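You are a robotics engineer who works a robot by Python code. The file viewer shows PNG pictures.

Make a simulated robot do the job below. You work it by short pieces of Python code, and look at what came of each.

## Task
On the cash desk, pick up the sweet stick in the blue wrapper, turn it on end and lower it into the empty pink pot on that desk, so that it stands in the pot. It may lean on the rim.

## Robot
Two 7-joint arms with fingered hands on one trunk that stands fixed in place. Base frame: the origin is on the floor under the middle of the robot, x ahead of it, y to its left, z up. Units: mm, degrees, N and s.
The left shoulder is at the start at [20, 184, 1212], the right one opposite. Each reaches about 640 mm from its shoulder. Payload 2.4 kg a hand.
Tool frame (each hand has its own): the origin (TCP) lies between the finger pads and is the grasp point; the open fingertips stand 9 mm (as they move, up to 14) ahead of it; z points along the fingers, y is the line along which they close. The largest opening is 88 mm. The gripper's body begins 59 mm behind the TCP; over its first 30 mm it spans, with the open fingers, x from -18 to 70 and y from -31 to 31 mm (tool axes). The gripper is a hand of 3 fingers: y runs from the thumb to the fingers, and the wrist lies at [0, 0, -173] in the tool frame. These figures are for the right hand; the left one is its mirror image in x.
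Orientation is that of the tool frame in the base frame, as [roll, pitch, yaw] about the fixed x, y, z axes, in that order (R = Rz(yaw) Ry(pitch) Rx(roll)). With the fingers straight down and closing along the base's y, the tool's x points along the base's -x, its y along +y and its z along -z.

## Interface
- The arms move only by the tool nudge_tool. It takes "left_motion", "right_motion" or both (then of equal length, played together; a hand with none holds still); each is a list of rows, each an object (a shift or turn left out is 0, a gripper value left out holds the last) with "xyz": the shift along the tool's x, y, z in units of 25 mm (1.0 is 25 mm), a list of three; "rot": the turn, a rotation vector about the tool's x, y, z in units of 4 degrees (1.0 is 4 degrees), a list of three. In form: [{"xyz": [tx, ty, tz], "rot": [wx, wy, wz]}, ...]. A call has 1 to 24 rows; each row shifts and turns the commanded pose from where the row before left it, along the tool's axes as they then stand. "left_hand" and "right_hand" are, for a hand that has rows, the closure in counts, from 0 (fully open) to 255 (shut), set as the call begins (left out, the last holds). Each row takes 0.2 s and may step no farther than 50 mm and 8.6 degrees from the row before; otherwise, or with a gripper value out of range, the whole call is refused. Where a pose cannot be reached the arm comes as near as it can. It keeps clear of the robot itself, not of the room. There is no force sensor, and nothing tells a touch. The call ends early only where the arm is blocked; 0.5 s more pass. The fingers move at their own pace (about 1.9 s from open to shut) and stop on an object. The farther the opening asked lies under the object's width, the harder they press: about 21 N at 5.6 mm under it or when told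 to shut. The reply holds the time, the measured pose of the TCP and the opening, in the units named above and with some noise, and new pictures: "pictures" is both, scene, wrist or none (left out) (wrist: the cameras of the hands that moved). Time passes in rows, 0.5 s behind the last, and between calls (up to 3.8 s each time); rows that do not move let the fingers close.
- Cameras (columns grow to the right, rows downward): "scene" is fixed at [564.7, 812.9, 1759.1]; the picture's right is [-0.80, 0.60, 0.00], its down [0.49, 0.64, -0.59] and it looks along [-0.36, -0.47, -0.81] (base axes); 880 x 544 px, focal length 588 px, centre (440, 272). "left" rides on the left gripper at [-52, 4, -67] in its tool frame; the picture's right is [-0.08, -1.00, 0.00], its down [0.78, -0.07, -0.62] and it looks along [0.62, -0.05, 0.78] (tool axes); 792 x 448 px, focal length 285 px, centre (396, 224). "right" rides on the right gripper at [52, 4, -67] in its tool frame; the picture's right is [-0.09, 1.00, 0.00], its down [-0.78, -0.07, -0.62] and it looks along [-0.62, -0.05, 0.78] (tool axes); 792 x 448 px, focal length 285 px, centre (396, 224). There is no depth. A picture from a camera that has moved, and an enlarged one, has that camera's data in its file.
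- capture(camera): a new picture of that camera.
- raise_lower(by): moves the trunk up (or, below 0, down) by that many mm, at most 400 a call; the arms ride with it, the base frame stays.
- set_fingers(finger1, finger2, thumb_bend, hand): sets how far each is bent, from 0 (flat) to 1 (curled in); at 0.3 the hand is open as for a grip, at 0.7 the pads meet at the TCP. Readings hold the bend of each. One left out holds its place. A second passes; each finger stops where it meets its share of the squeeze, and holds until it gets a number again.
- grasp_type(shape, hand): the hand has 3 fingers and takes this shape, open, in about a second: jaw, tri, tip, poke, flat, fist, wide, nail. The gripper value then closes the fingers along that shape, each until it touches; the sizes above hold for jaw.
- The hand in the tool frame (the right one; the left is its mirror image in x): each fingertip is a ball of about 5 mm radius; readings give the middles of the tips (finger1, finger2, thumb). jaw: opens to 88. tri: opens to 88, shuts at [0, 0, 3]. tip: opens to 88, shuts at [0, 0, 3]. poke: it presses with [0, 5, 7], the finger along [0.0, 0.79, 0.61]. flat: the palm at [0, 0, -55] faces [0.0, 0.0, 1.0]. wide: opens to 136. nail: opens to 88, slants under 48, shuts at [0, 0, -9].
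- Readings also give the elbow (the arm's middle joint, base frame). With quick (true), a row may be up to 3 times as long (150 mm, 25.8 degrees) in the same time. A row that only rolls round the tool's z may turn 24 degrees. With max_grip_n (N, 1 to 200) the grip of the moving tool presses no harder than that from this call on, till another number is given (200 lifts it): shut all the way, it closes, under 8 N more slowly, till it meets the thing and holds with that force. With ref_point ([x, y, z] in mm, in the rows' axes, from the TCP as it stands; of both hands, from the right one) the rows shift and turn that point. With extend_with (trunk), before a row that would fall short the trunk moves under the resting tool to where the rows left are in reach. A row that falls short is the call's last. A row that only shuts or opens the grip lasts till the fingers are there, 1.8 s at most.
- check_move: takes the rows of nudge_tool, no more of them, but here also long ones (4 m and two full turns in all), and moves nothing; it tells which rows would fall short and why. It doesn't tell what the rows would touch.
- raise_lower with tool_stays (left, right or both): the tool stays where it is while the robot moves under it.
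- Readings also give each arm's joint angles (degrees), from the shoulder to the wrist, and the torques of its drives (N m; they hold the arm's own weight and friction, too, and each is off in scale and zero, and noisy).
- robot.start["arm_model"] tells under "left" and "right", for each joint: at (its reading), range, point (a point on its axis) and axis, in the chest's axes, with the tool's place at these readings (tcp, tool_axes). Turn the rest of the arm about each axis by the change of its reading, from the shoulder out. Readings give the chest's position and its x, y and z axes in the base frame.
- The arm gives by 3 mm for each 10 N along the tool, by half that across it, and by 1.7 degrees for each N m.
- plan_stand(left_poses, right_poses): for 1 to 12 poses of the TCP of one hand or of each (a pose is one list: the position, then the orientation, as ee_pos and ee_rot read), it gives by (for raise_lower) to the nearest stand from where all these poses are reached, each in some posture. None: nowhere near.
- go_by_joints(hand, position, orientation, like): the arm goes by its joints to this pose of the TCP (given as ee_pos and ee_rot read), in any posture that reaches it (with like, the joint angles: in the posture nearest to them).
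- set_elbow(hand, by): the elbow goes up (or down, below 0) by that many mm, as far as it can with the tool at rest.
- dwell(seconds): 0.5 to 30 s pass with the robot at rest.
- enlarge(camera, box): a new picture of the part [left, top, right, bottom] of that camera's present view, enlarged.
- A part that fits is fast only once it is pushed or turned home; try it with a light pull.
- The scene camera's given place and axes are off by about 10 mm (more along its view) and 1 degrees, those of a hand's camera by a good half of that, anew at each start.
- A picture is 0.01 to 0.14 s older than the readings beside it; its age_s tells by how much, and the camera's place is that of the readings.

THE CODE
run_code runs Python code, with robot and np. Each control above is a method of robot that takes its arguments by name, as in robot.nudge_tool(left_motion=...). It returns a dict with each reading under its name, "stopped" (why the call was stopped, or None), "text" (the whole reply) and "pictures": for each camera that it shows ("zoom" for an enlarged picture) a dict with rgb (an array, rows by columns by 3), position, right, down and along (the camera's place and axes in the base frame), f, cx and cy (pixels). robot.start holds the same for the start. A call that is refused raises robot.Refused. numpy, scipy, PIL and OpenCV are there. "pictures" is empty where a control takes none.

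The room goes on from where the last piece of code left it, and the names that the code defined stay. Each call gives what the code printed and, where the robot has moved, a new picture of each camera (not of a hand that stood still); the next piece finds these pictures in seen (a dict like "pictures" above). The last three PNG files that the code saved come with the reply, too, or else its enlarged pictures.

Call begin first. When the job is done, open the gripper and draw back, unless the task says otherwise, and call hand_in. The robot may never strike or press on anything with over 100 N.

Request:
begin()

```text
The code runs in /workdir/runs/start0.
t: 0.0
left_ee_pos: [203.9, 297.9, 1236.7]
left_ee_rot: [-180.0, -0.1, 179.9]
left_width: 88.1
left_shape: jaw
left_bend: [0.3, 0.3, 0.3]
left_fingertips: [[-7.5, 49.0, 2.5], [7.7, 49.2, 2.8], [-0.5, -50.5, 3.4]]
left_joint angles: [169.6, -21.2, -52.4, 114.6, 21.7, -76.9, 32.4]
left_joint torques: [2.79, 0.03, -1.05, -2.22, 0.0, 0.0, 0.0]
left_elbow: [77.5, 116.5, 1434.2]
right_ee_pos: [271.7, 48.2, 1233.5]
right_ee_rot: [180.0, 0.1, -179.9]
right_width: 88.1
right_shape: jaw
right_bend: [0.3, 0.3, 0.3]
right_fingertips: [[9.0, 49.0, 3.5], [-8.6, 48.8, 3.3], [-0.5, -49.8, 3.2]]
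right_joint angles: [151.6, -6.8, 57.0, 76.5, -20.2, -82.3, -32.4]
right_joint torques: [4.54, 2.2, 0.55, -2.01, 0.07, 0.03, -0.09]
right_elbow: [141.6, -133.7, 1413.6]
trunk travel left (down, up): [-425.0, 405.0]
chest position: [1.3, 0.5, 1211.6]
chest axes: [[1.0, -0.0002, -0.0002], [0.0002, 1.0, -0.0001], [0.0002, 0.0001, 1.0]]
at 0 s; pictures: scene, right, left
```

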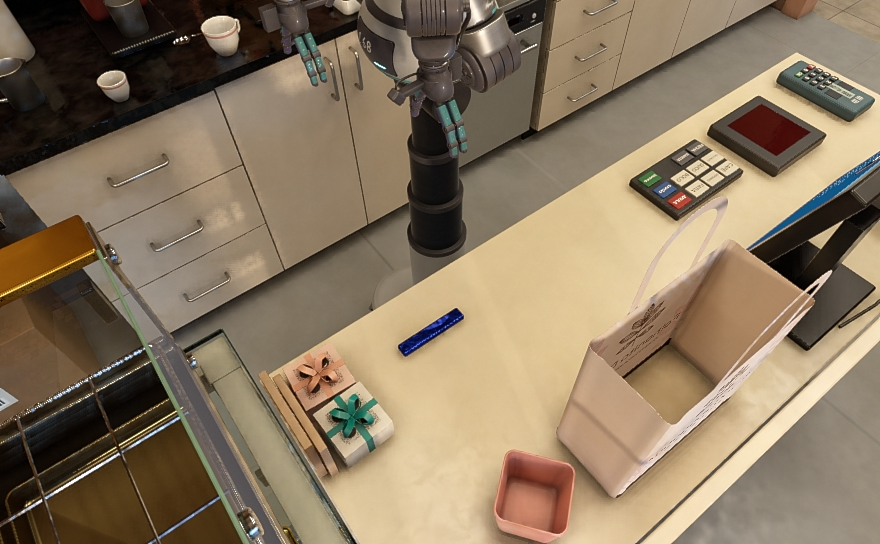

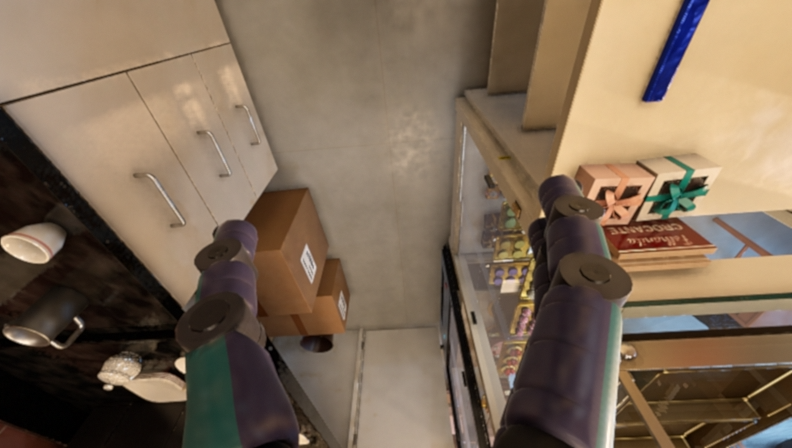

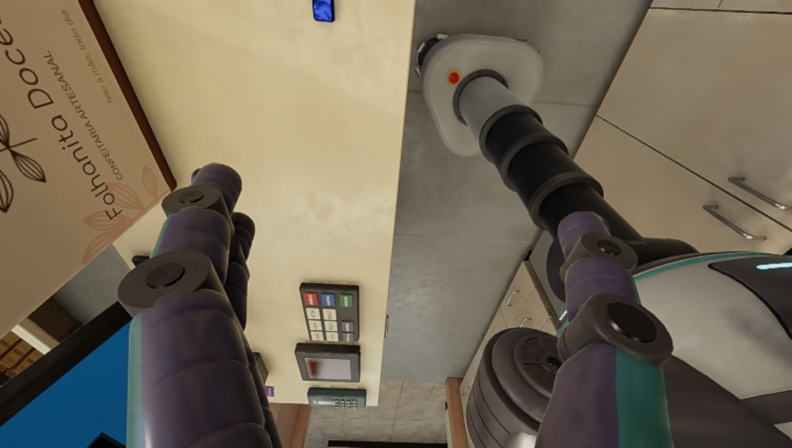

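```python
import json
s=robot.start
print(s.keys())
for k,p in s['pictures'].items():
    print(k,{a:(b if a!='rgb' else b.shape) for a,b in p.items()})
print(json.dumps(s['arm_model'],default=str))
z1=robot.enlarge(camera='scene',box=[370,280,500,380])
z2=robot.enlarge(camera='scene',box=[460,430,610,544])
```

```text
dict_keys(['stopped', 'text', 't', 'left_ee_pos', 'left_ee_rot', 'left_width', 'left_shape', 'left_bend', 'left_fingertips', 'left_joint angles', 'left_joint torques', 'left_elbow', 'right_ee_pos', 'right_ee_rot', 'right_width', 'right_shape', 'right_bend', 'right_fingertips', 'right_joint angles', 'right_joint torques', 'right_elbow', 'trunk travel left (down, up)', 'chest position', 'chest axes', 'pictures', 'arm_model'])
scene {'position': array([ 564.7,  812.9, 1759.1]), 'right': array([-0.7969,  0.6042,  0.    ]), 'down': array([ 0.4886,  0.6445, -0.5882]), 'along': array([-0.3553, -0.4687, -0.8087]), 'f': 587.6, 'cx': 440.0, 'cy': 272.0, 'age_s': 0.022, 'rgb': (544, 880, 3)}
right {'position': array([ 218.2,   54.3, 1300.4]), 'right': array([8.410e-02, 9.965e-01, 4.000e-04]), 'down': array([ 0.7797, -0.0661,  0.6227]), 'along': array([ 0.6205, -0.0521, -0.7825]), 'f': 285.3, 'cx': 396.0, 'cy': 224.0, 'age_s': 0.043, 'rgb': (448, 792, 3)}
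left {'position': array([ 256.9,  303.2, 1302.2]), 'right': array([ 8.500e-02, -9.963e-01, -4.000e-04]), 'down': array([-0.7801, -0.0667,  0.6221]), 'along': array([-0.6199, -0.0526, -0.7829]), 'f': 285.3, 'cx': 396.0, 'cy': 224.0, 'age_s': 0.044, 'rgb': (448, 792, 3)}
{"left": {"at": [169.6, -21.17, -52.42, 114.63, 21.67, -76.91, 32.4], "range": [[-66.0, 170.0], [-23.0, 147.0], [-147.0, 147.0], [2.0, 144.0], [-164.0, 164.0], [-115.0, 115.0], [-172.0, 172.0]], "point": [[19.8, 123.1, 0.2], [19.8, 184.2, 0.2], [31.9, 158.3, 66.1], [77.1, 117.2, 224.1], [125.1, 174.8, 231.9], [203.5, 298.2, 197.9], [203.5, 298.2, 142.9]], "axis": [[0.0, -1.0, -0.0001], [-0.9836, 0.0, 0.1804], [-0.1682, 0.3612, -0.9172], [-0.7397, 0.5687, 0.3597], [-0.5221, -0.8223, 0.2263], [0.8442, -0.536, 0.0001], [-0.0002, -0.0001, 1.0]], "slides": [false, false, false, false, false, false, false], "tcp": [203.5, 298.2, 24.8], "tool_axes": [[-1.0, 0.0003, -0.0002], [0.0003, 1.0, 0.0001], [0.0002, 0.0001, -1.0]]}, "right": {"at": [151.63, -6.79, 57.0, 76.48, -20.23, -82.35, -32.41], "range": [[-66.0, 170.0], [-23.0, 147.0], [-147.0, 147.0], [2.0, 144.0], [-164.0, 164.0], [-115.0, 115.0], [-172.0, 172.0]], "point": [[19.8, -123.3, 0.2], [19.8, -184.4, 0.2], [53.6, -175.9, 62.9], [143.9, -134.3, 200.2], [190.8, -77.2, 215.2], [270.4, 48.5, 195.4], [270.5, 48.5, 140.4]], "axis": [[0.0, -1.0, -0.0001], [0.88, 0.0, -0.475], [0.4717, 0.1182, 0.8738], [-0.7686, 0.5408, 0.3417], [0.5305, 0.8373, -0.1321], [0.8448, -0.535, 0.0011], [0.0015, 0.0004, -1.0]], "slides": [false, false, false, false, false, false, false], "tcp": [270.7, 48.6, 22.3], "tool_axes": [[-1.0, -0.0011, -0.0015], [-0.0011, 1.0, 0.0004], [0.0015, 0.0004, -1.0]]}}
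at 0 s; pictures: 002_zoom.png, 003_zoom.png
```

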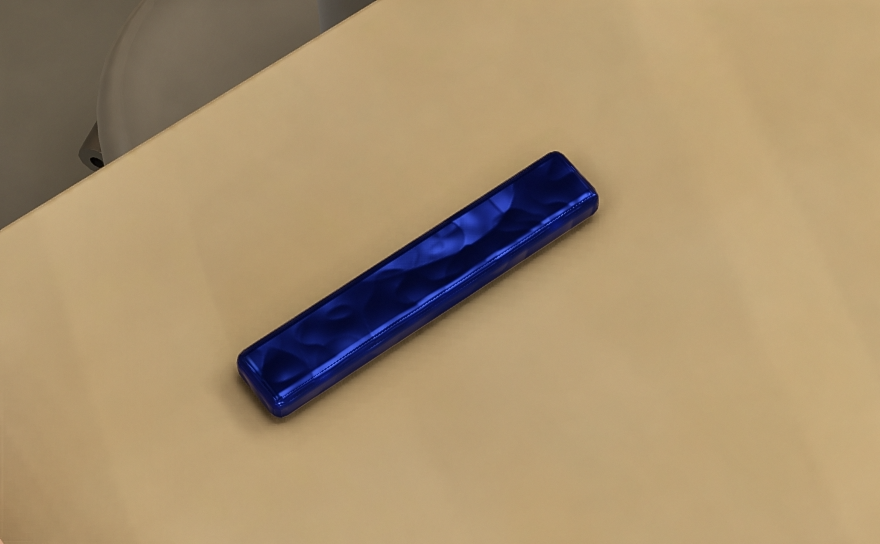

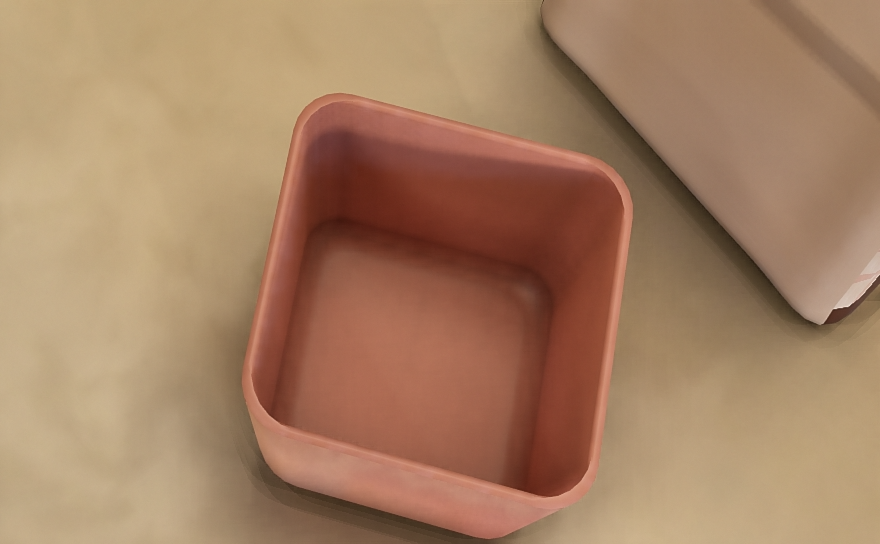

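```python
from scipy.spatial.transform import Rotation as Rot
from PIL import Image
def ray(p,u,v):
    d=np.array(p['along'])+np.array(p['right'])*(u-p['cx'])/p['f']+np.array(p['down'])*(v-p['cy'])/p['f']
    return np.array(p['position'],float),d/np.linalg.norm(d)
def tri(*rays):
    A=np.zeros((3,3));b=np.zeros(3)
    for o,d in rays:
        M=np.eye(3)-np.outer(d,d);A+=M;b+=M@o
    x=np.linalg.solve(A,b)
    return x.round(1),[round(float(np.linalg.norm(np.cross(x-o,d))),1) for o,d in rays]
def onz(p,u,v,z):
    o,d=ray(p,u,v);return (o+d*(z-o[2])/d[2]).round(1)
def proj(p,X):
    d=np.array(X)-p['position'];z=d@p['along']
    return np.array([p['cx']+p['f']*(d@p['right'])/z,p['cy']+p['f']*(d@p['down'])/z]).round(1)
P=s['pictures'];Z1=z1['pictures']['zoom'];Z2=z2['pictures']['zoom']
print({a:b for a,b in Z1.items() if a!='rgb'})
print(tri(ray(Z1,258,380),ray(P['right'],653,99)))
print(tri(ray(Z1,578,175),ray(P['left'],324,20)))
print(tri(ray(P['scene'],319,373),ray(P['right'],617,204)))
print(tri(ray(P['scene'],351,417),ray(P['right'],678,194)))
print(tri(ray(P['scene'],650,180),ray(P['left'],347,301)))
for z in (830,850,870,900):
  print(z,[onz(Z1,*q,z) for q in [(238,358),(556,150),(598,194),(276,402)]])
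  print([onz(Z2,*q,z+70) for q in [(310,85),(645,170),(590,515),(235,415)]])
```

```text
{'position': array([ 564.7,  812.9, 1759.1]), 'right': array([-0.7969,  0.6042,  0.    ]), 'down': array([ 0.4886,  0.6445, -0.5882]), 'along': array([-0.3553, -0.4687, -0.8087]), 'f': 3196.8, 'cx': 467.2, 'cy': -43.5, 'age_s': 0.022}
(array([343.6, 395.9, 895. ]), [12.2, 12.2])
(array([217.2, 392.9, 886. ]), [12.7, 12.7])
(array([478.9, 372.4, 943.1]), [12.7, 12.7])
(array([475.2, 461.5, 936.6]), [10.4, 10.4])
(array([-324.6,  373.8,  874.7]), [3.7, 3.7])
830 [array([315.4, 359.1, 830. ]), array([181.9, 358.5, 830. ]), array([181.5, 381.2, 830. ]), array([314.8, 380. , 830. ])]
[array([302.1, 633. , 900. ]), array([237.9, 714.8, 900. ]), array([320.4, 775.3, 900. ]), array([383.6, 693.5, 900. ])]
850 [array([320.8, 368.9, 850. ]), array([190.1, 368.3, 850. ]), array([189.7, 390.5, 850. ]), array([320.2, 389.3, 850. ])]
[array([308.2, 637.2, 920. ]), array([245.5, 717.1, 920. ]), array([326.1, 776.2, 920. ]), array([387.8, 696.2, 920. ])]
870 [array([326.1, 378.6, 870. ]), array([198.4, 378.1, 870. ]), array([198. , 399.7, 870. ]), array([325.6, 398.6, 870. ])]
[array([314.3, 641.4, 940. ]), array([253.1, 719.4, 940. ]), array([331.8, 777. , 940. ]), array([392., 699., 940.])]
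900 [array([334.2, 393.3, 900. ]), array([210.7, 392.8, 900. ]), array([210.3, 413.7, 900. ]), array([333.6, 412.6, 900. ])]
[array([323.5, 647.6, 970. ]), array([264.5, 722.8, 970. ]), array([340.3, 778.4, 970. ]), array([398.3, 703.2, 970. ])]
at 0 s; pictures: none, as the robot has not moved
```

```python
S=P['scene']
zt=875
print('desk edge',[onz(S,*q,zt) for q in [(280,368),(500,238),(797,53)]])
print('desk edge L',[onz(P['left'],*q,zt) for q in [(415,5),(398,200),(378,405)]])
print('desk edge R',[onz(P['right'],*q,zt) for q in [(601,3),(556,170)]])
print('bag bottom',[onz(S,*q,zt) for q in [(557,435),(613,497)]])
print('bag bottom L',[onz(P['left'],*q,zt) for q in [(175,188),(88,0)]])
for z in (1050,1080,1110,1140):
    print('bag top',[onz(S,*q,z) for q in [(590,345),(728,240),(815,300),(668,425)]])
def Rm(rpy): return Rot.from_euler('xyz',rpy,degrees=True).as_matrix()
def rpy(R): return Rot.from_matrix(R).as_euler('xyz',degrees=True).round(2).tolist()
last=dict(s)
def upd(r):
    global last
    for k,v in r.items():
        if k!='pictures': last[k]=v
    return r
def pose(h='left'): return np.array(last[h+'_ee_pos'],float),Rm(last[h+'_ee_rot'])
def rows_to(p0,R0,p1,R1,step=30,ang=6,n=None):
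    rv=Rot.from_matrix(R0.T@R1).as_rotvec()
    if n is None: n=max(1,int(np.ceil(max(np.linalg.norm(p1-p0)/step,np.degrees(np.linalg.norm(rv))/ang))))
    rows=[];R=R0.copy()
    for i in range(n):
        d=R.T@((p1-p0)/n)
        rows.append({'xyz':(d/25).tolist(),'rot':(np.degrees(rv)/n/4).tolist()})
        R=R@Rot.from_rotvec(rv/n).as_matrix()
    return rows
def show(r,h='left'):
    print('t',r.get('t'),'stopped',r.get('stopped'))
    for k in ('ee_pos','ee_rot','width','joint angles','joint torques','elbow'): print(' ',k,r.get(h+'_'+k))
    print('  chest',r.get('chest position'))
def go(p1,R1=None,h='left',step=30,ang=6,pictures='none',n=None,**kw):
    p0,R0=pose(h)
    if R1 is None: R1=R0
    rows=rows_to(p0,R0,np.array(p1,float),R1,step,ang,n)
    for i in range(0,len(rows),24):
        r=upd(robot.nudge_tool(**{h+'_motion':rows[i:i+24]},pictures=pictures,**kw))
        if r['stopped']: break
    show(r,h);return r
def chk(p1,R1=None,h='left',step=30,ang=6):
    p0,R0=pose(h)
    if R1 is None: R1=R0
    rows=rows_to(p0,R0,np.array(p1,float),R1,step,ang)
    r=robot.check_move(**{h+'_motion':rows});print(r['text']);return r
def ori(az,down,roll=0):
    # tool z at azimuth az, pointing 'down' degrees under the horizontal; tool x on the under side
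    a,d=np.radians([az,down])
    z=np.array([np.cos(a)*np.cos(d),np.sin(a)*np.cos(d),-np.sin(d)])
    y=np.array([-np.sin(a),np.cos(a),0]);x=np.cross(y,z)
    return np.column_stack([x,y,z])@Rot.from_euler('z',roll,degrees=True).as_matrix()
print(rpy(ori(0,90)))
for dn in (0,10,20,30,40):
    print(dn,robot.plan_stand(left_poses=[[320,710,990]+rpy(ori(60,dn))])['text'])
for dn in (90,80,70,100,110,120):
    print(dn,robot.plan_stand(left_poses=[[315,400,885]+rpy(ori(0,dn))])['text'])
```

```text
desk edge [array([507.6, 297.1, 875. ]), array([ 34.1, 305.8, 875. ]), array([-967.4,  300.2,  875. ])]
desk edge L [array([251.7, 280.2, 875. ]), array([-26.3, 275.6, 875. ]), array([-975.8,  267.9,  875. ])]
desk edge R [array([244.1, 294.9, 875. ]), array([464. , 299.7, 875. ])]
bag bottom [array([220.4, 658.6, 875. ]), array([220.2, 775.3, 875. ])]
bag bottom L [array([-34.5, 664.2, 875. ]), array([223.6, 664.7, 875. ])]
bag top [array([ 164.2,  624.4, 1050. ]), array([-140.6,  623.3, 1050. ]), array([-147.7,  768.5, 1050. ]), array([ 168.6,  763.9, 1050. ])]
bag top [array([ 181.1,  632.4, 1080. ]), array([-110.7,  631.3, 1080. ]), array([-117.5,  770.4, 1080. ]), array([ 185.4,  766. , 1080. ])]
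bag top [array([ 198.1,  640.4, 1110. ]), array([ -80.9,  639.3, 1110. ]), array([ -87.4,  772.3, 1110. ]), array([ 202.1,  768.1, 1110. ])]
bag top [array([ 215. ,  648.3, 1140. ]), array([ -51.1,  647.4, 1140. ]), array([ -57.3,  774.1, 1140. ]), array([ 218.9,  770.1, 1140. ])]
[180.0, 0.0, 180.0]
solution.py:74: UserWarning: Gimbal lock detected. Setting third angle to zero since it is not possible to uniquely determine all angles.
0 by: -200.0
10 by: -200.0
20 by: None
30 by: None
40 by: None
90 by: -100.0
80 by: -100.0
70 by: 0.0
100 by: -100.0
110 by: -100.0
120 by: -200.0
at 0 s; pictures: scene
```

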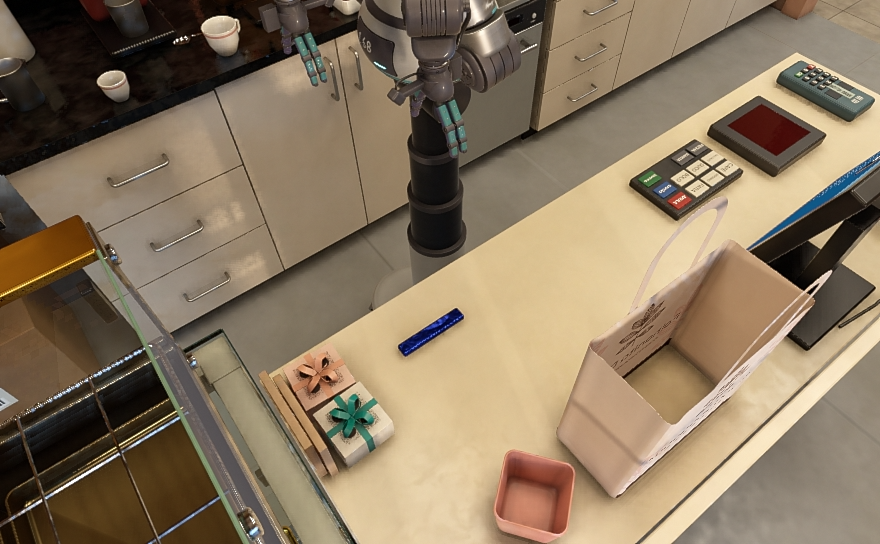

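```python
import warnings;warnings.filterwarnings('ignore')
AM=s['arm_model']['left']
def fk(q,chest=None,h='left'):
    M=s['arm_model'][h]
    R=np.eye(3);t=np.zeros(3);pts=[]
    for i in range(7):
        p=np.array(M['point'][i]);a=np.array(M['axis'][i]);a=a/np.linalg.norm(a)
        pts.append(R@p+t)
        Ri=Rot.from_rotvec(a*np.radians(q[i]-M['at'][i])).as_matrix()
        t=R@(p-Ri@p)+t;R=R@Ri
    c=np.array(last['chest position'] if chest is None else chest)
    return R@np.array(M['tcp'])+t+c,R@np.array(M['tool_axes']).T,np.array(pts)+c
print(fk(last['left_joint angles']))
chk([340,400,1080],ori(0,90))
```

```text
(array([ 205.03452244,  298.64400167, 1236.53664675]), array([[-9.99999356e-01,  7.84378747e-04,  8.95983401e-04],
       [ 7.85090875e-04,  9.99999408e-01,  8.17082442e-04],
       [-8.95371976e-04,  8.17725329e-04, -9.99999290e-01]]), array([[  21.1       ,  123.6       , 1211.8       ],
       [  21.1       ,  184.7       , 1211.8       ],
       [  33.19755192,  158.76492158, 1277.68665225],
       [  78.40042648,  117.57409162, 1435.66217459],
       [ 126.43380598,  175.138533  , 1443.51898953],
       [ 204.91405608,  298.51985791, 1409.63656032],
       [ 204.95233251,  298.55930278, 1354.63658778]]))
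every row is in reach
left fingertips at the last pose, as now bent (base frame): [[348.0, 450.0, 1077.0], [332.0, 450.0, 1077.0], [340.0, 351.0, 1077.0]]
at 0 s; pictures: scene
```

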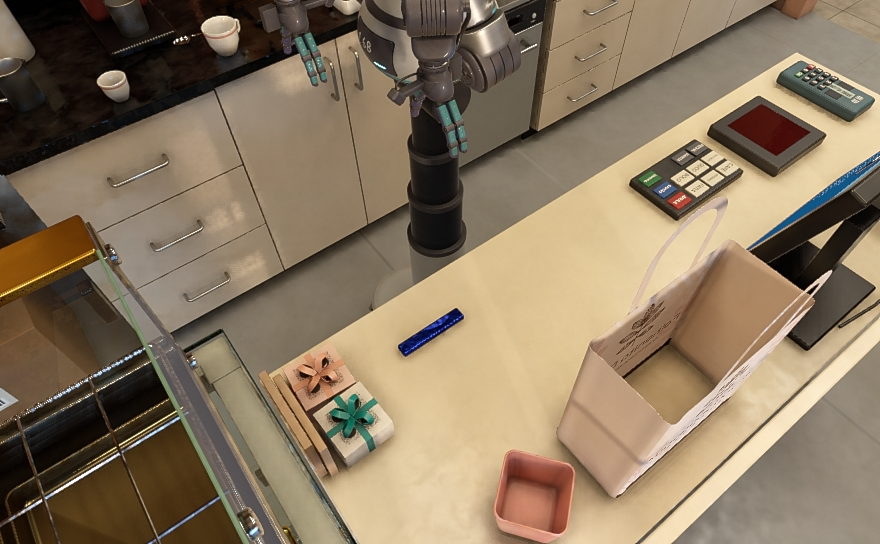

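```python
r=go([340,400,1080],ori(0,90))
V1=robot.capture(camera='left')['pictures']['left']
Image.fromarray(V1['rgb']).resize((1584,896),Image.LANCZOS).save('v1.png')
```

```text
t 2.2 stopped None
  ee_pos [338.0, 398.6, 1080.6]
  ee_rot [-180.0, -0.1, 179.9]
  width 88.1
  joint angles [130.7, 10.4, -42.9, 80.1, 30.1, -58.9, 36.2]
  joint torques [7.04, -2.37, -1.38, -1.68, 0.02, 0.11, -0.04]
  elbow [207.9, 243.7, 1346.9]
  chest [1.3, 0.4, 1211.6]
at 2 s; pictures: scene, left, v1.png
```

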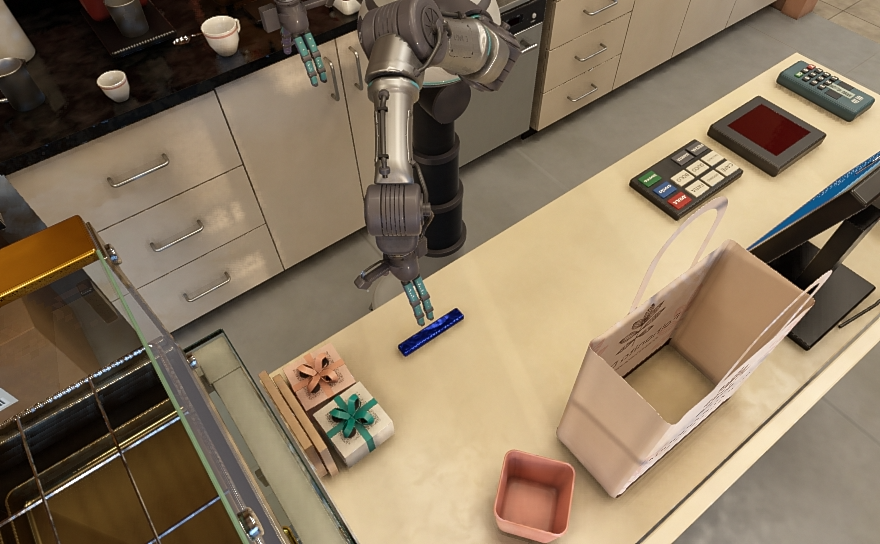

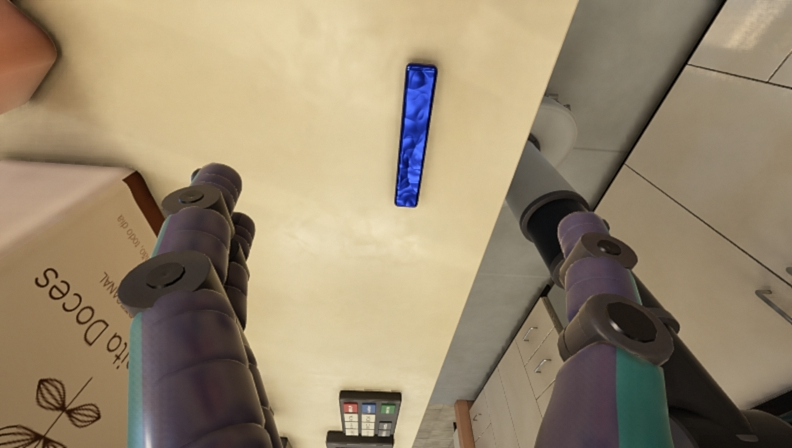

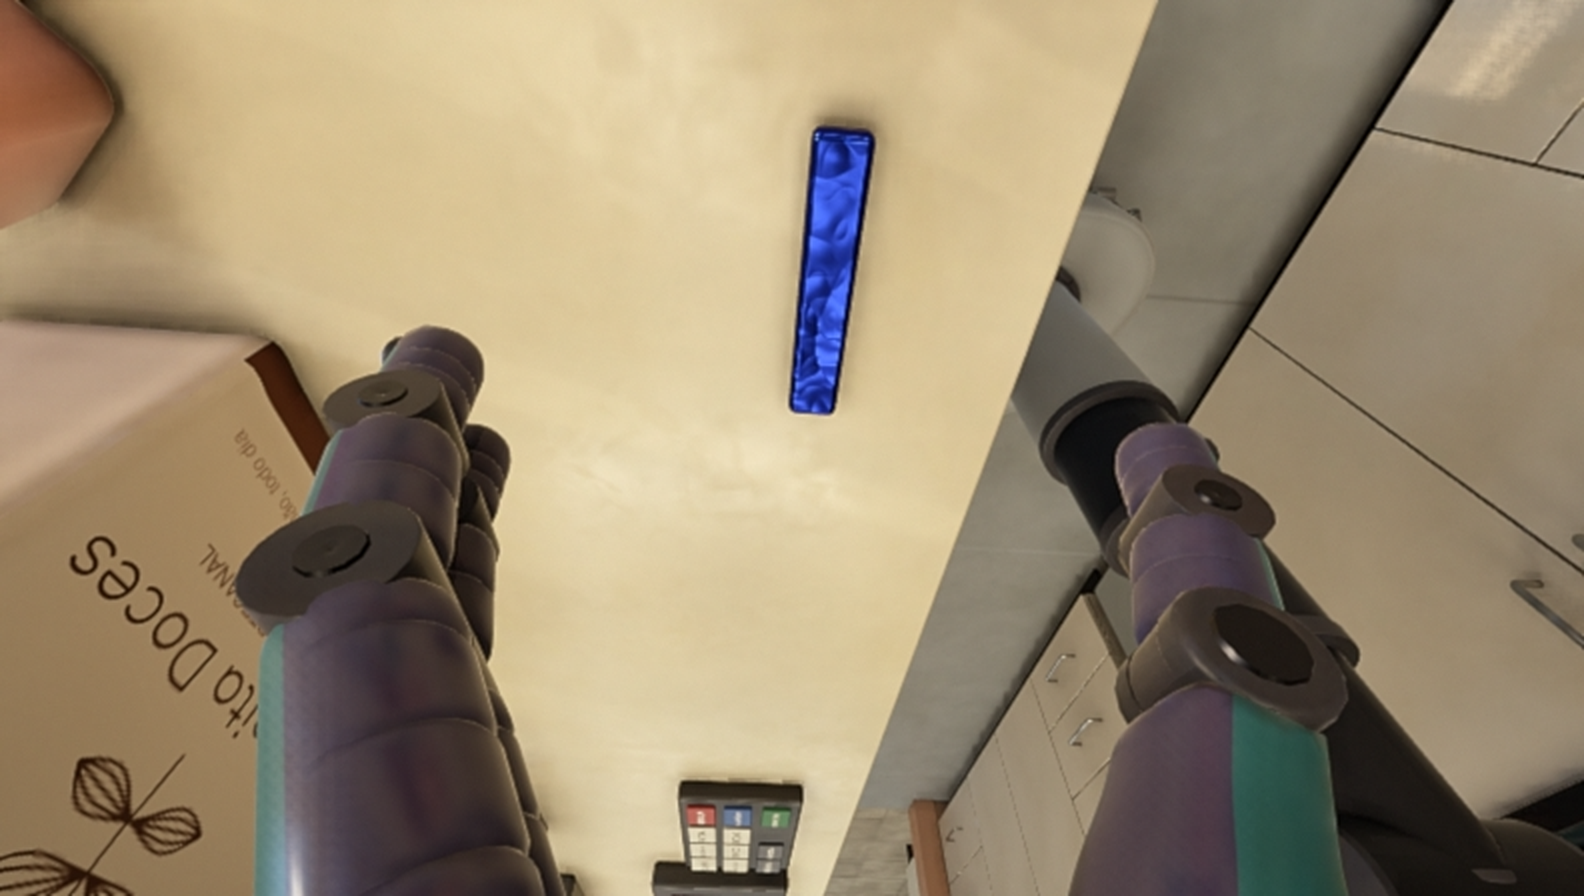

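```python
r=upd(robot.raise_lower(by=-120,tool_stays='left'));show(r);print(r['right_ee_pos'])
views=[('v1',V1)]
def snap(name,save=True):
    robot.dwell(seconds=0.5)
    r=upd(robot.capture(camera='left'));p=r['pictures']['left'];p['pose']=pose()
    views.append((name,p))
    if save: Image.fromarray(p['rgb']).resize((1584,896),Image.LANCZOS).save(name+'.png')
    return p
go([270,395,980],ori(0,90));V2=snap('v2')
go([350,395,980],ori(0,90));V3=snap('v3')
```

```text
t 4.6 stopped None
  ee_pos [338.4, 398.8, 1080.6]
  ee_rot [-180.0, -0.1, 179.9]
  width 88.1
  joint angles [139.5, 8.2, -50.2, 65.3, 25.7, -82.0, 40.7]
  joint torques [5.57, -2.25, -0.94, -1.82, 0.05, 0.08, -0.03]
  elbow [182.5, 237.9, 1261.9]
  chest [0.1, 0.9, 1094.1]
[271.2, 49.3, 1113.9]
t 6.0 stopped None
  ee_pos [267.5, 397.3, 979.5]
  ee_rot [-180.0, -0.1, 179.9]
  width 88.1
  joint angles [144.1, 7.6, -48.0, 101.6, 27.9, -51.4, 27.2]
  joint torques [4.96, -2.94, -0.83, -1.6, 0.07, 0.09, 0.04]
  elbow [172.8, 234.9, 1271.1]
  chest [-0.0, 0.9, 1094.1]
t 7.6 stopped None
  ee_pos [352.1, 392.5, 983.8]
  ee_rot [-180.0, -0.2, 179.9]
  width 88.1
  joint angles [131.0, 9.1, -43.0, 75.1, 29.2, -64.4, 39.9]
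  joint torques [6.76, -2.55, -1.06, -1.71, 0.07, 0.07, -0.01]
  elbow [210.0, 237.7, 1233.5]
  chest [-0.1, 1.0, 1094.1]
at 8 s; pictures: scene, right, left, v2.png, v3.png
```

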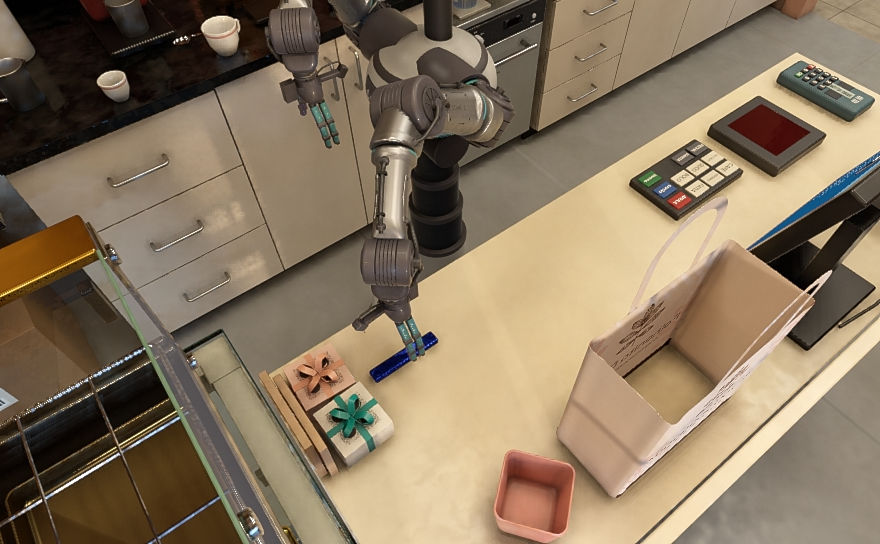

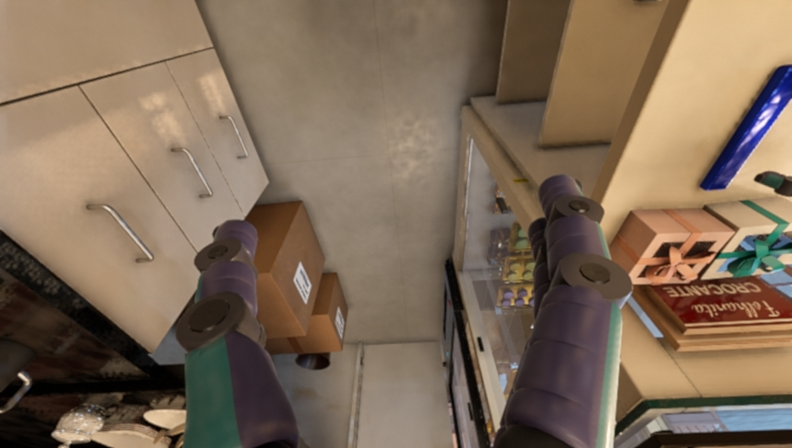

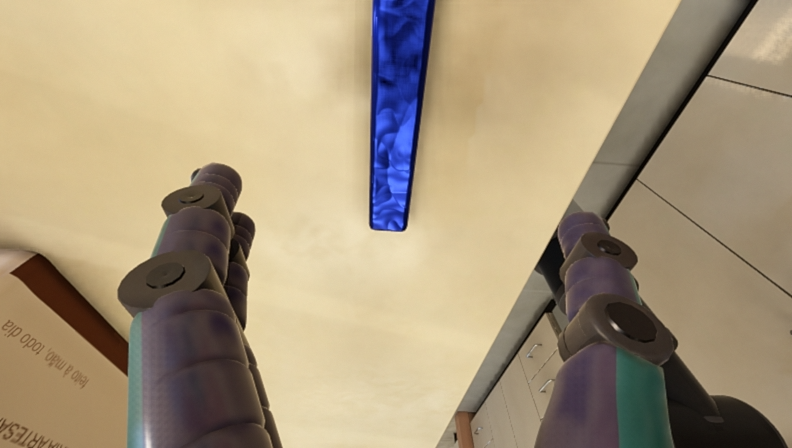

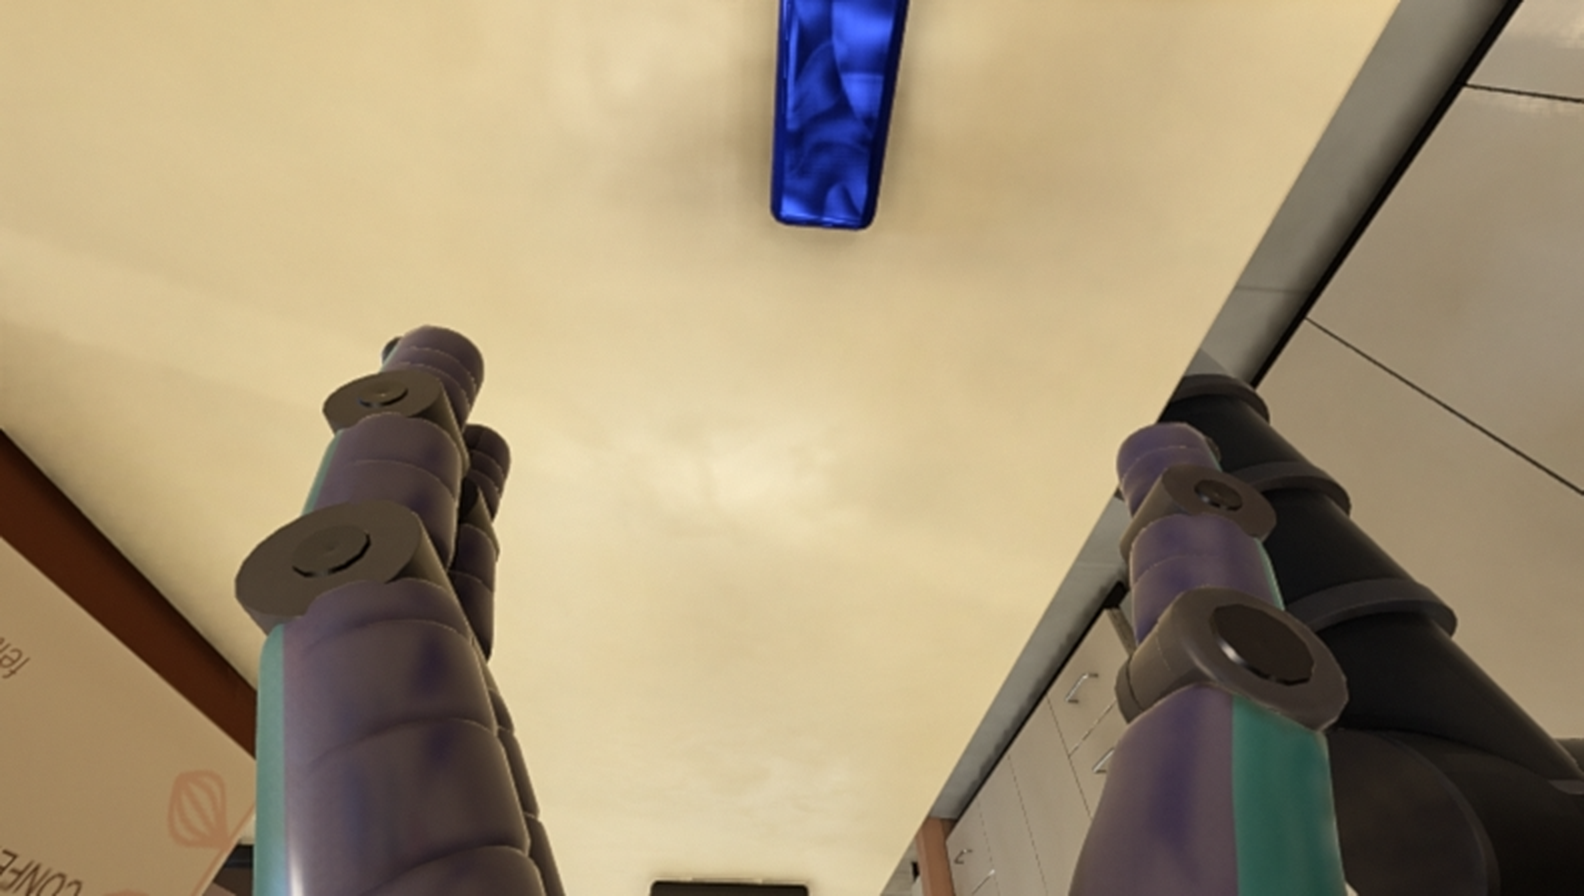

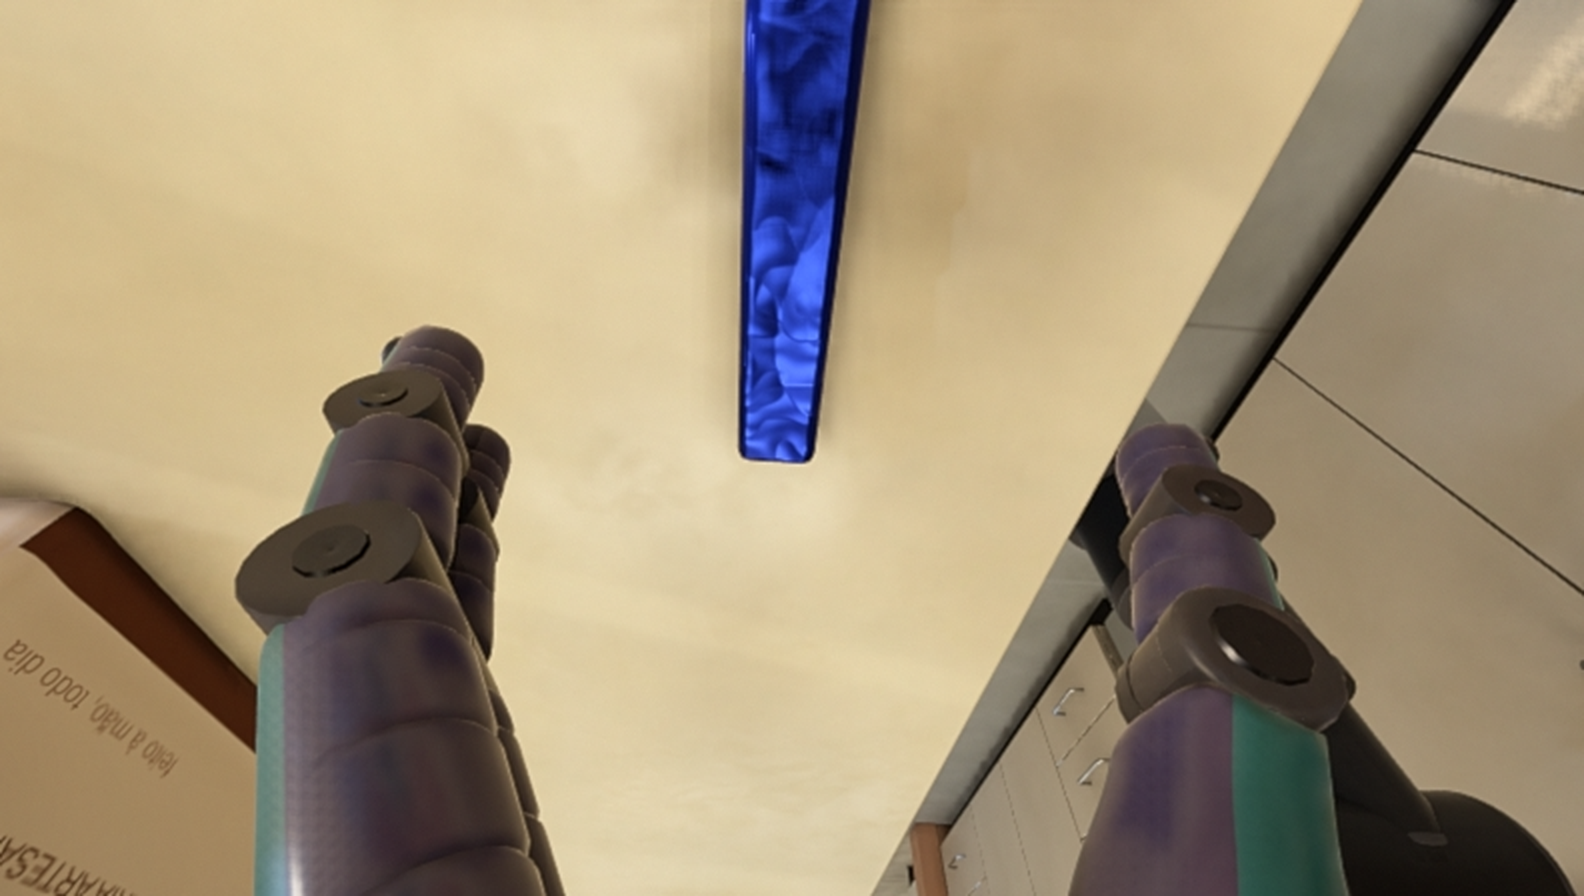

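```python
for nm,p,uv in [('start',P['left'],(324,21)),('v1',V1,(406,206.5)),('v2',V2,(411,114.5)),('v3',V3,(388,230.5))]:
    print(nm,p['position'],p.get('age_s'),[onz(p,*uv,z) for z in (870,885,900)])
print(tri(ray(P['left'],324,21),ray(V1,406,206.5)))
print(tri(ray(V2,411,114.5),ray(V3,388,230.5)))
print('bag corner',tri(ray(P['left'],88,0),ray(V1,136,171)),tri(ray(V1,136,171),ray(V3,38,253)))
print('scene before',[onz(S,*q,885) for q in [(402,351),(461,314)]])
print('scene now',[onz(S,*q,885) for q in [(373,376),(435,337)]])
z=robot.enlarge(camera='scene',box=[340,290,480,400])
```

```text
start [ 256.9  303.2 1302.2] 0.044 [array([226.5, 390.1, 870. ]), array([227.5, 387. , 885. ]), array([228.6, 384. , 900. ])]
v1 [ 388.8  405.2 1146.5] 0.031 [array([197.8, 377.6, 870. ]), array([208.2, 379.1, 885. ]), array([218.5, 380.6, 900. ])]
v2 [ 320.4  400.5 1046.9] 0.034 [array([265.6, 386.6, 870. ]), array([270.2, 387.8, 885. ]), array([274.9, 388.9, 900. ])]
v3 [ 403.9  396.5 1050. ] 0.026 [array([254.4, 390.2, 870. ]), array([266.8, 390.7, 885. ]), array([279.3, 391.3, 900. ])]
(array([229.4, 381.6, 915.2]), [0.6, 0.6])
(array([272.7, 389.7, 892.3]), [1.3, 1.3])
bag corner (array([223.7, 665.6, 875.5]), [1.1, 1.1]) (array([239.3, 640.9, 902.1]), [0.6, 0.6])
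scene before [array([330.3, 398.3, 885. ]), array([206.3, 400.8, 885. ])]
scene now [array([394.3, 407.3, 885. ]), array([270.1, 410.2, 885. ])]
at 8 s; pictures: 029_zoom.png
```

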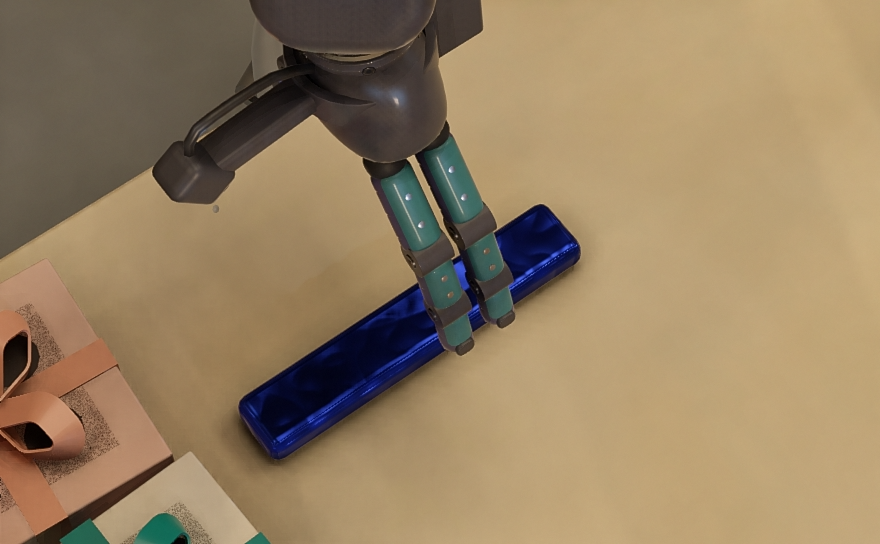

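```python
go([380,400,1030],ori(0,90));V4=snap('v4')
c=chk([330,540,1060],ori(65,40))
```

```text
t 9.0 stopped None
  ee_pos [379.2, 402.4, 1029.7]
  ee_rot [179.9, 0.6, -179.6]
  width 88.1
  joint angles [128.7, 12.8, -44.3, 55.3, 27.4, -78.5, 46.1]
  joint torques [7.43, -2.55, -1.24, -1.96, -0.01, 0.06, -0.03]
  elbow [211.0, 256.8, 1223.0]
  chest [-0.0, 0.9, 1094.1]
every row is in reach
left fingertips at the last pose, as now bent (base frame): [[289.0, 566.0, 1061.0], [285.0, 557.0, 1049.0], [377.0, 519.0, 1055.0]]
at 9 s; pictures: scene, left, v4.png
```

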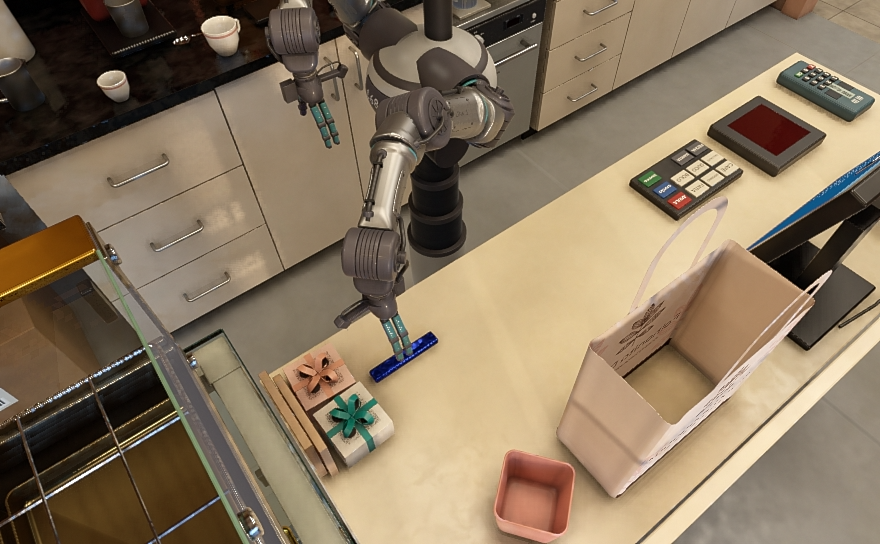

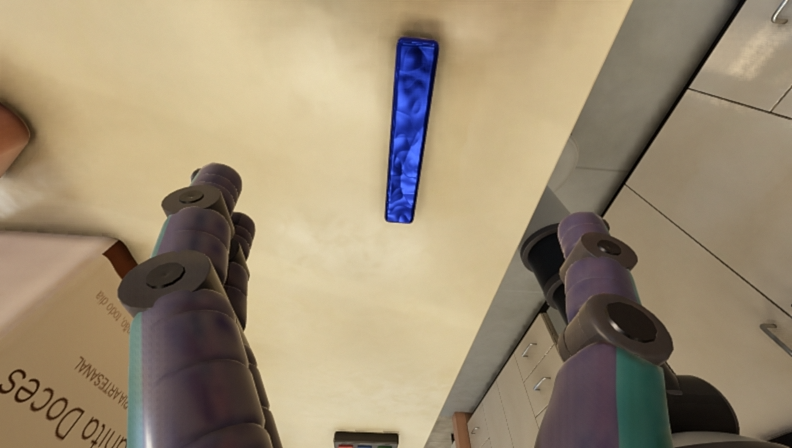

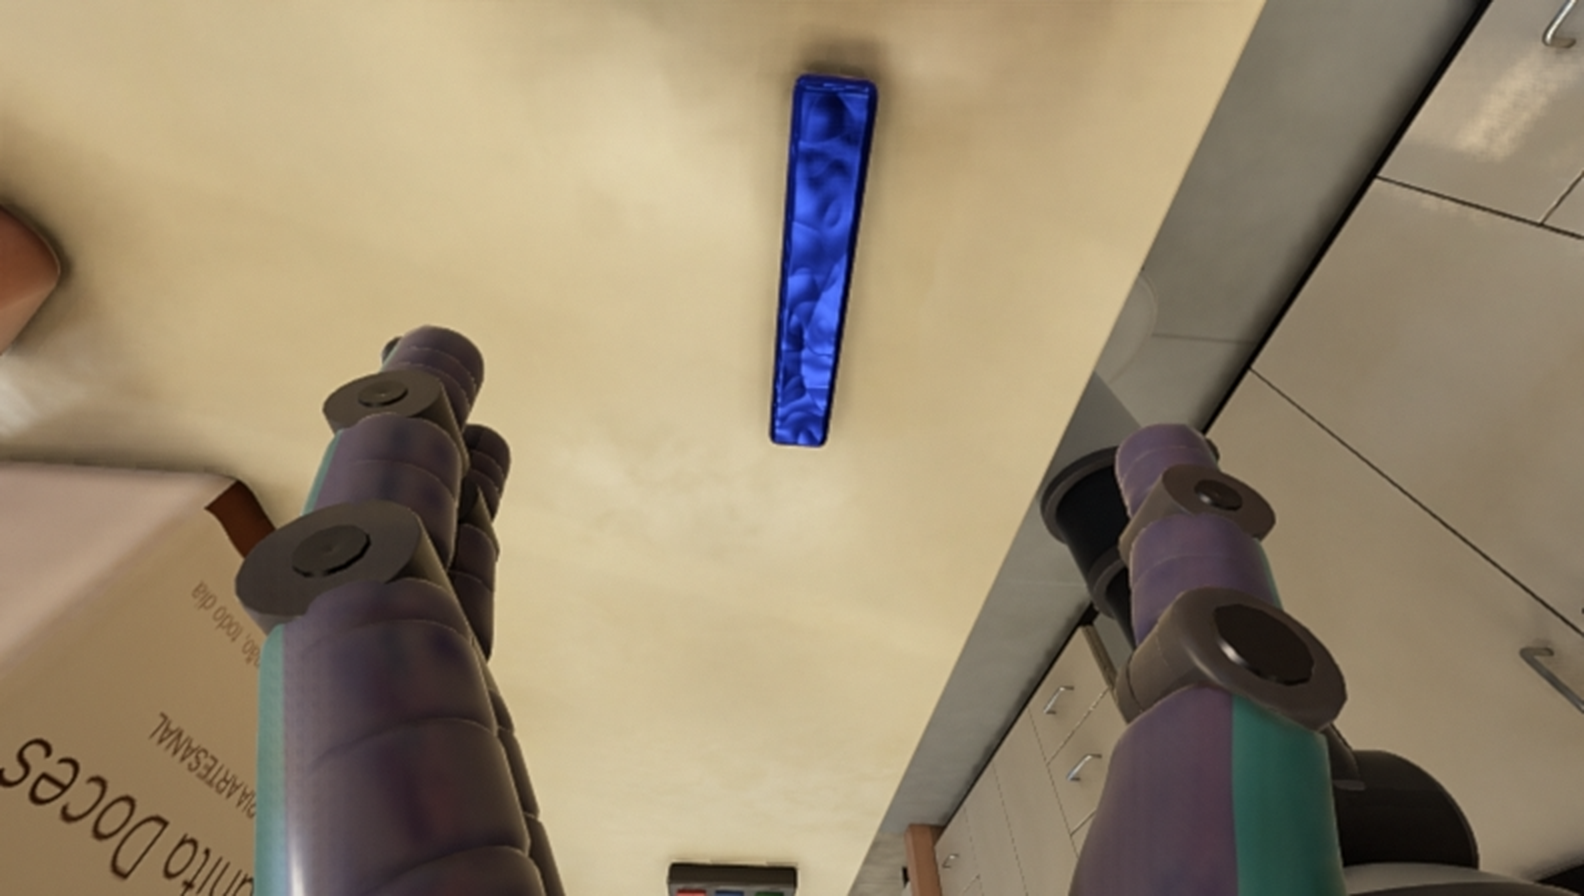

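```python
go([330,540,1060],ori(65,40));V5=snap('v5')
go([340,580,1040],ori(65,15));V6=snap('v6')
```

```text
t 12.7 stopped None
  ee_pos [330.5, 539.0, 1059.0]
  ee_rot [179.6, 49.8, -115.3]
  width 88.1
  joint angles [136.6, 5.8, -58.0, 92.5, 55.4, -13.8, 68.9]
  joint torques [5.57, -3.04, -1.8, -1.89, -0.02, 0.19, -0.03]
  elbow [192.0, 231.8, 1251.4]
  chest [-0.3, -0.6, 1090.9]
t 14.5 stopped None
  ee_pos [341.2, 579.9, 1039.5]
  ee_rot [-178.3, 75.0, -113.4]
  width 88.1
  joint angles [143.8, 30.2, -33.9, 95.2, 32.4, 39.8, 69.7]
  joint torques [4.71, -3.91, 0.05, -2.13, -0.15, 0.31, 0.04]
  elbow [155.3, 316.8, 1240.4]
  chest [-0.3, -0.5, 1090.9]
at 15 s; pictures: scene, left, v5.png, v6.png
```

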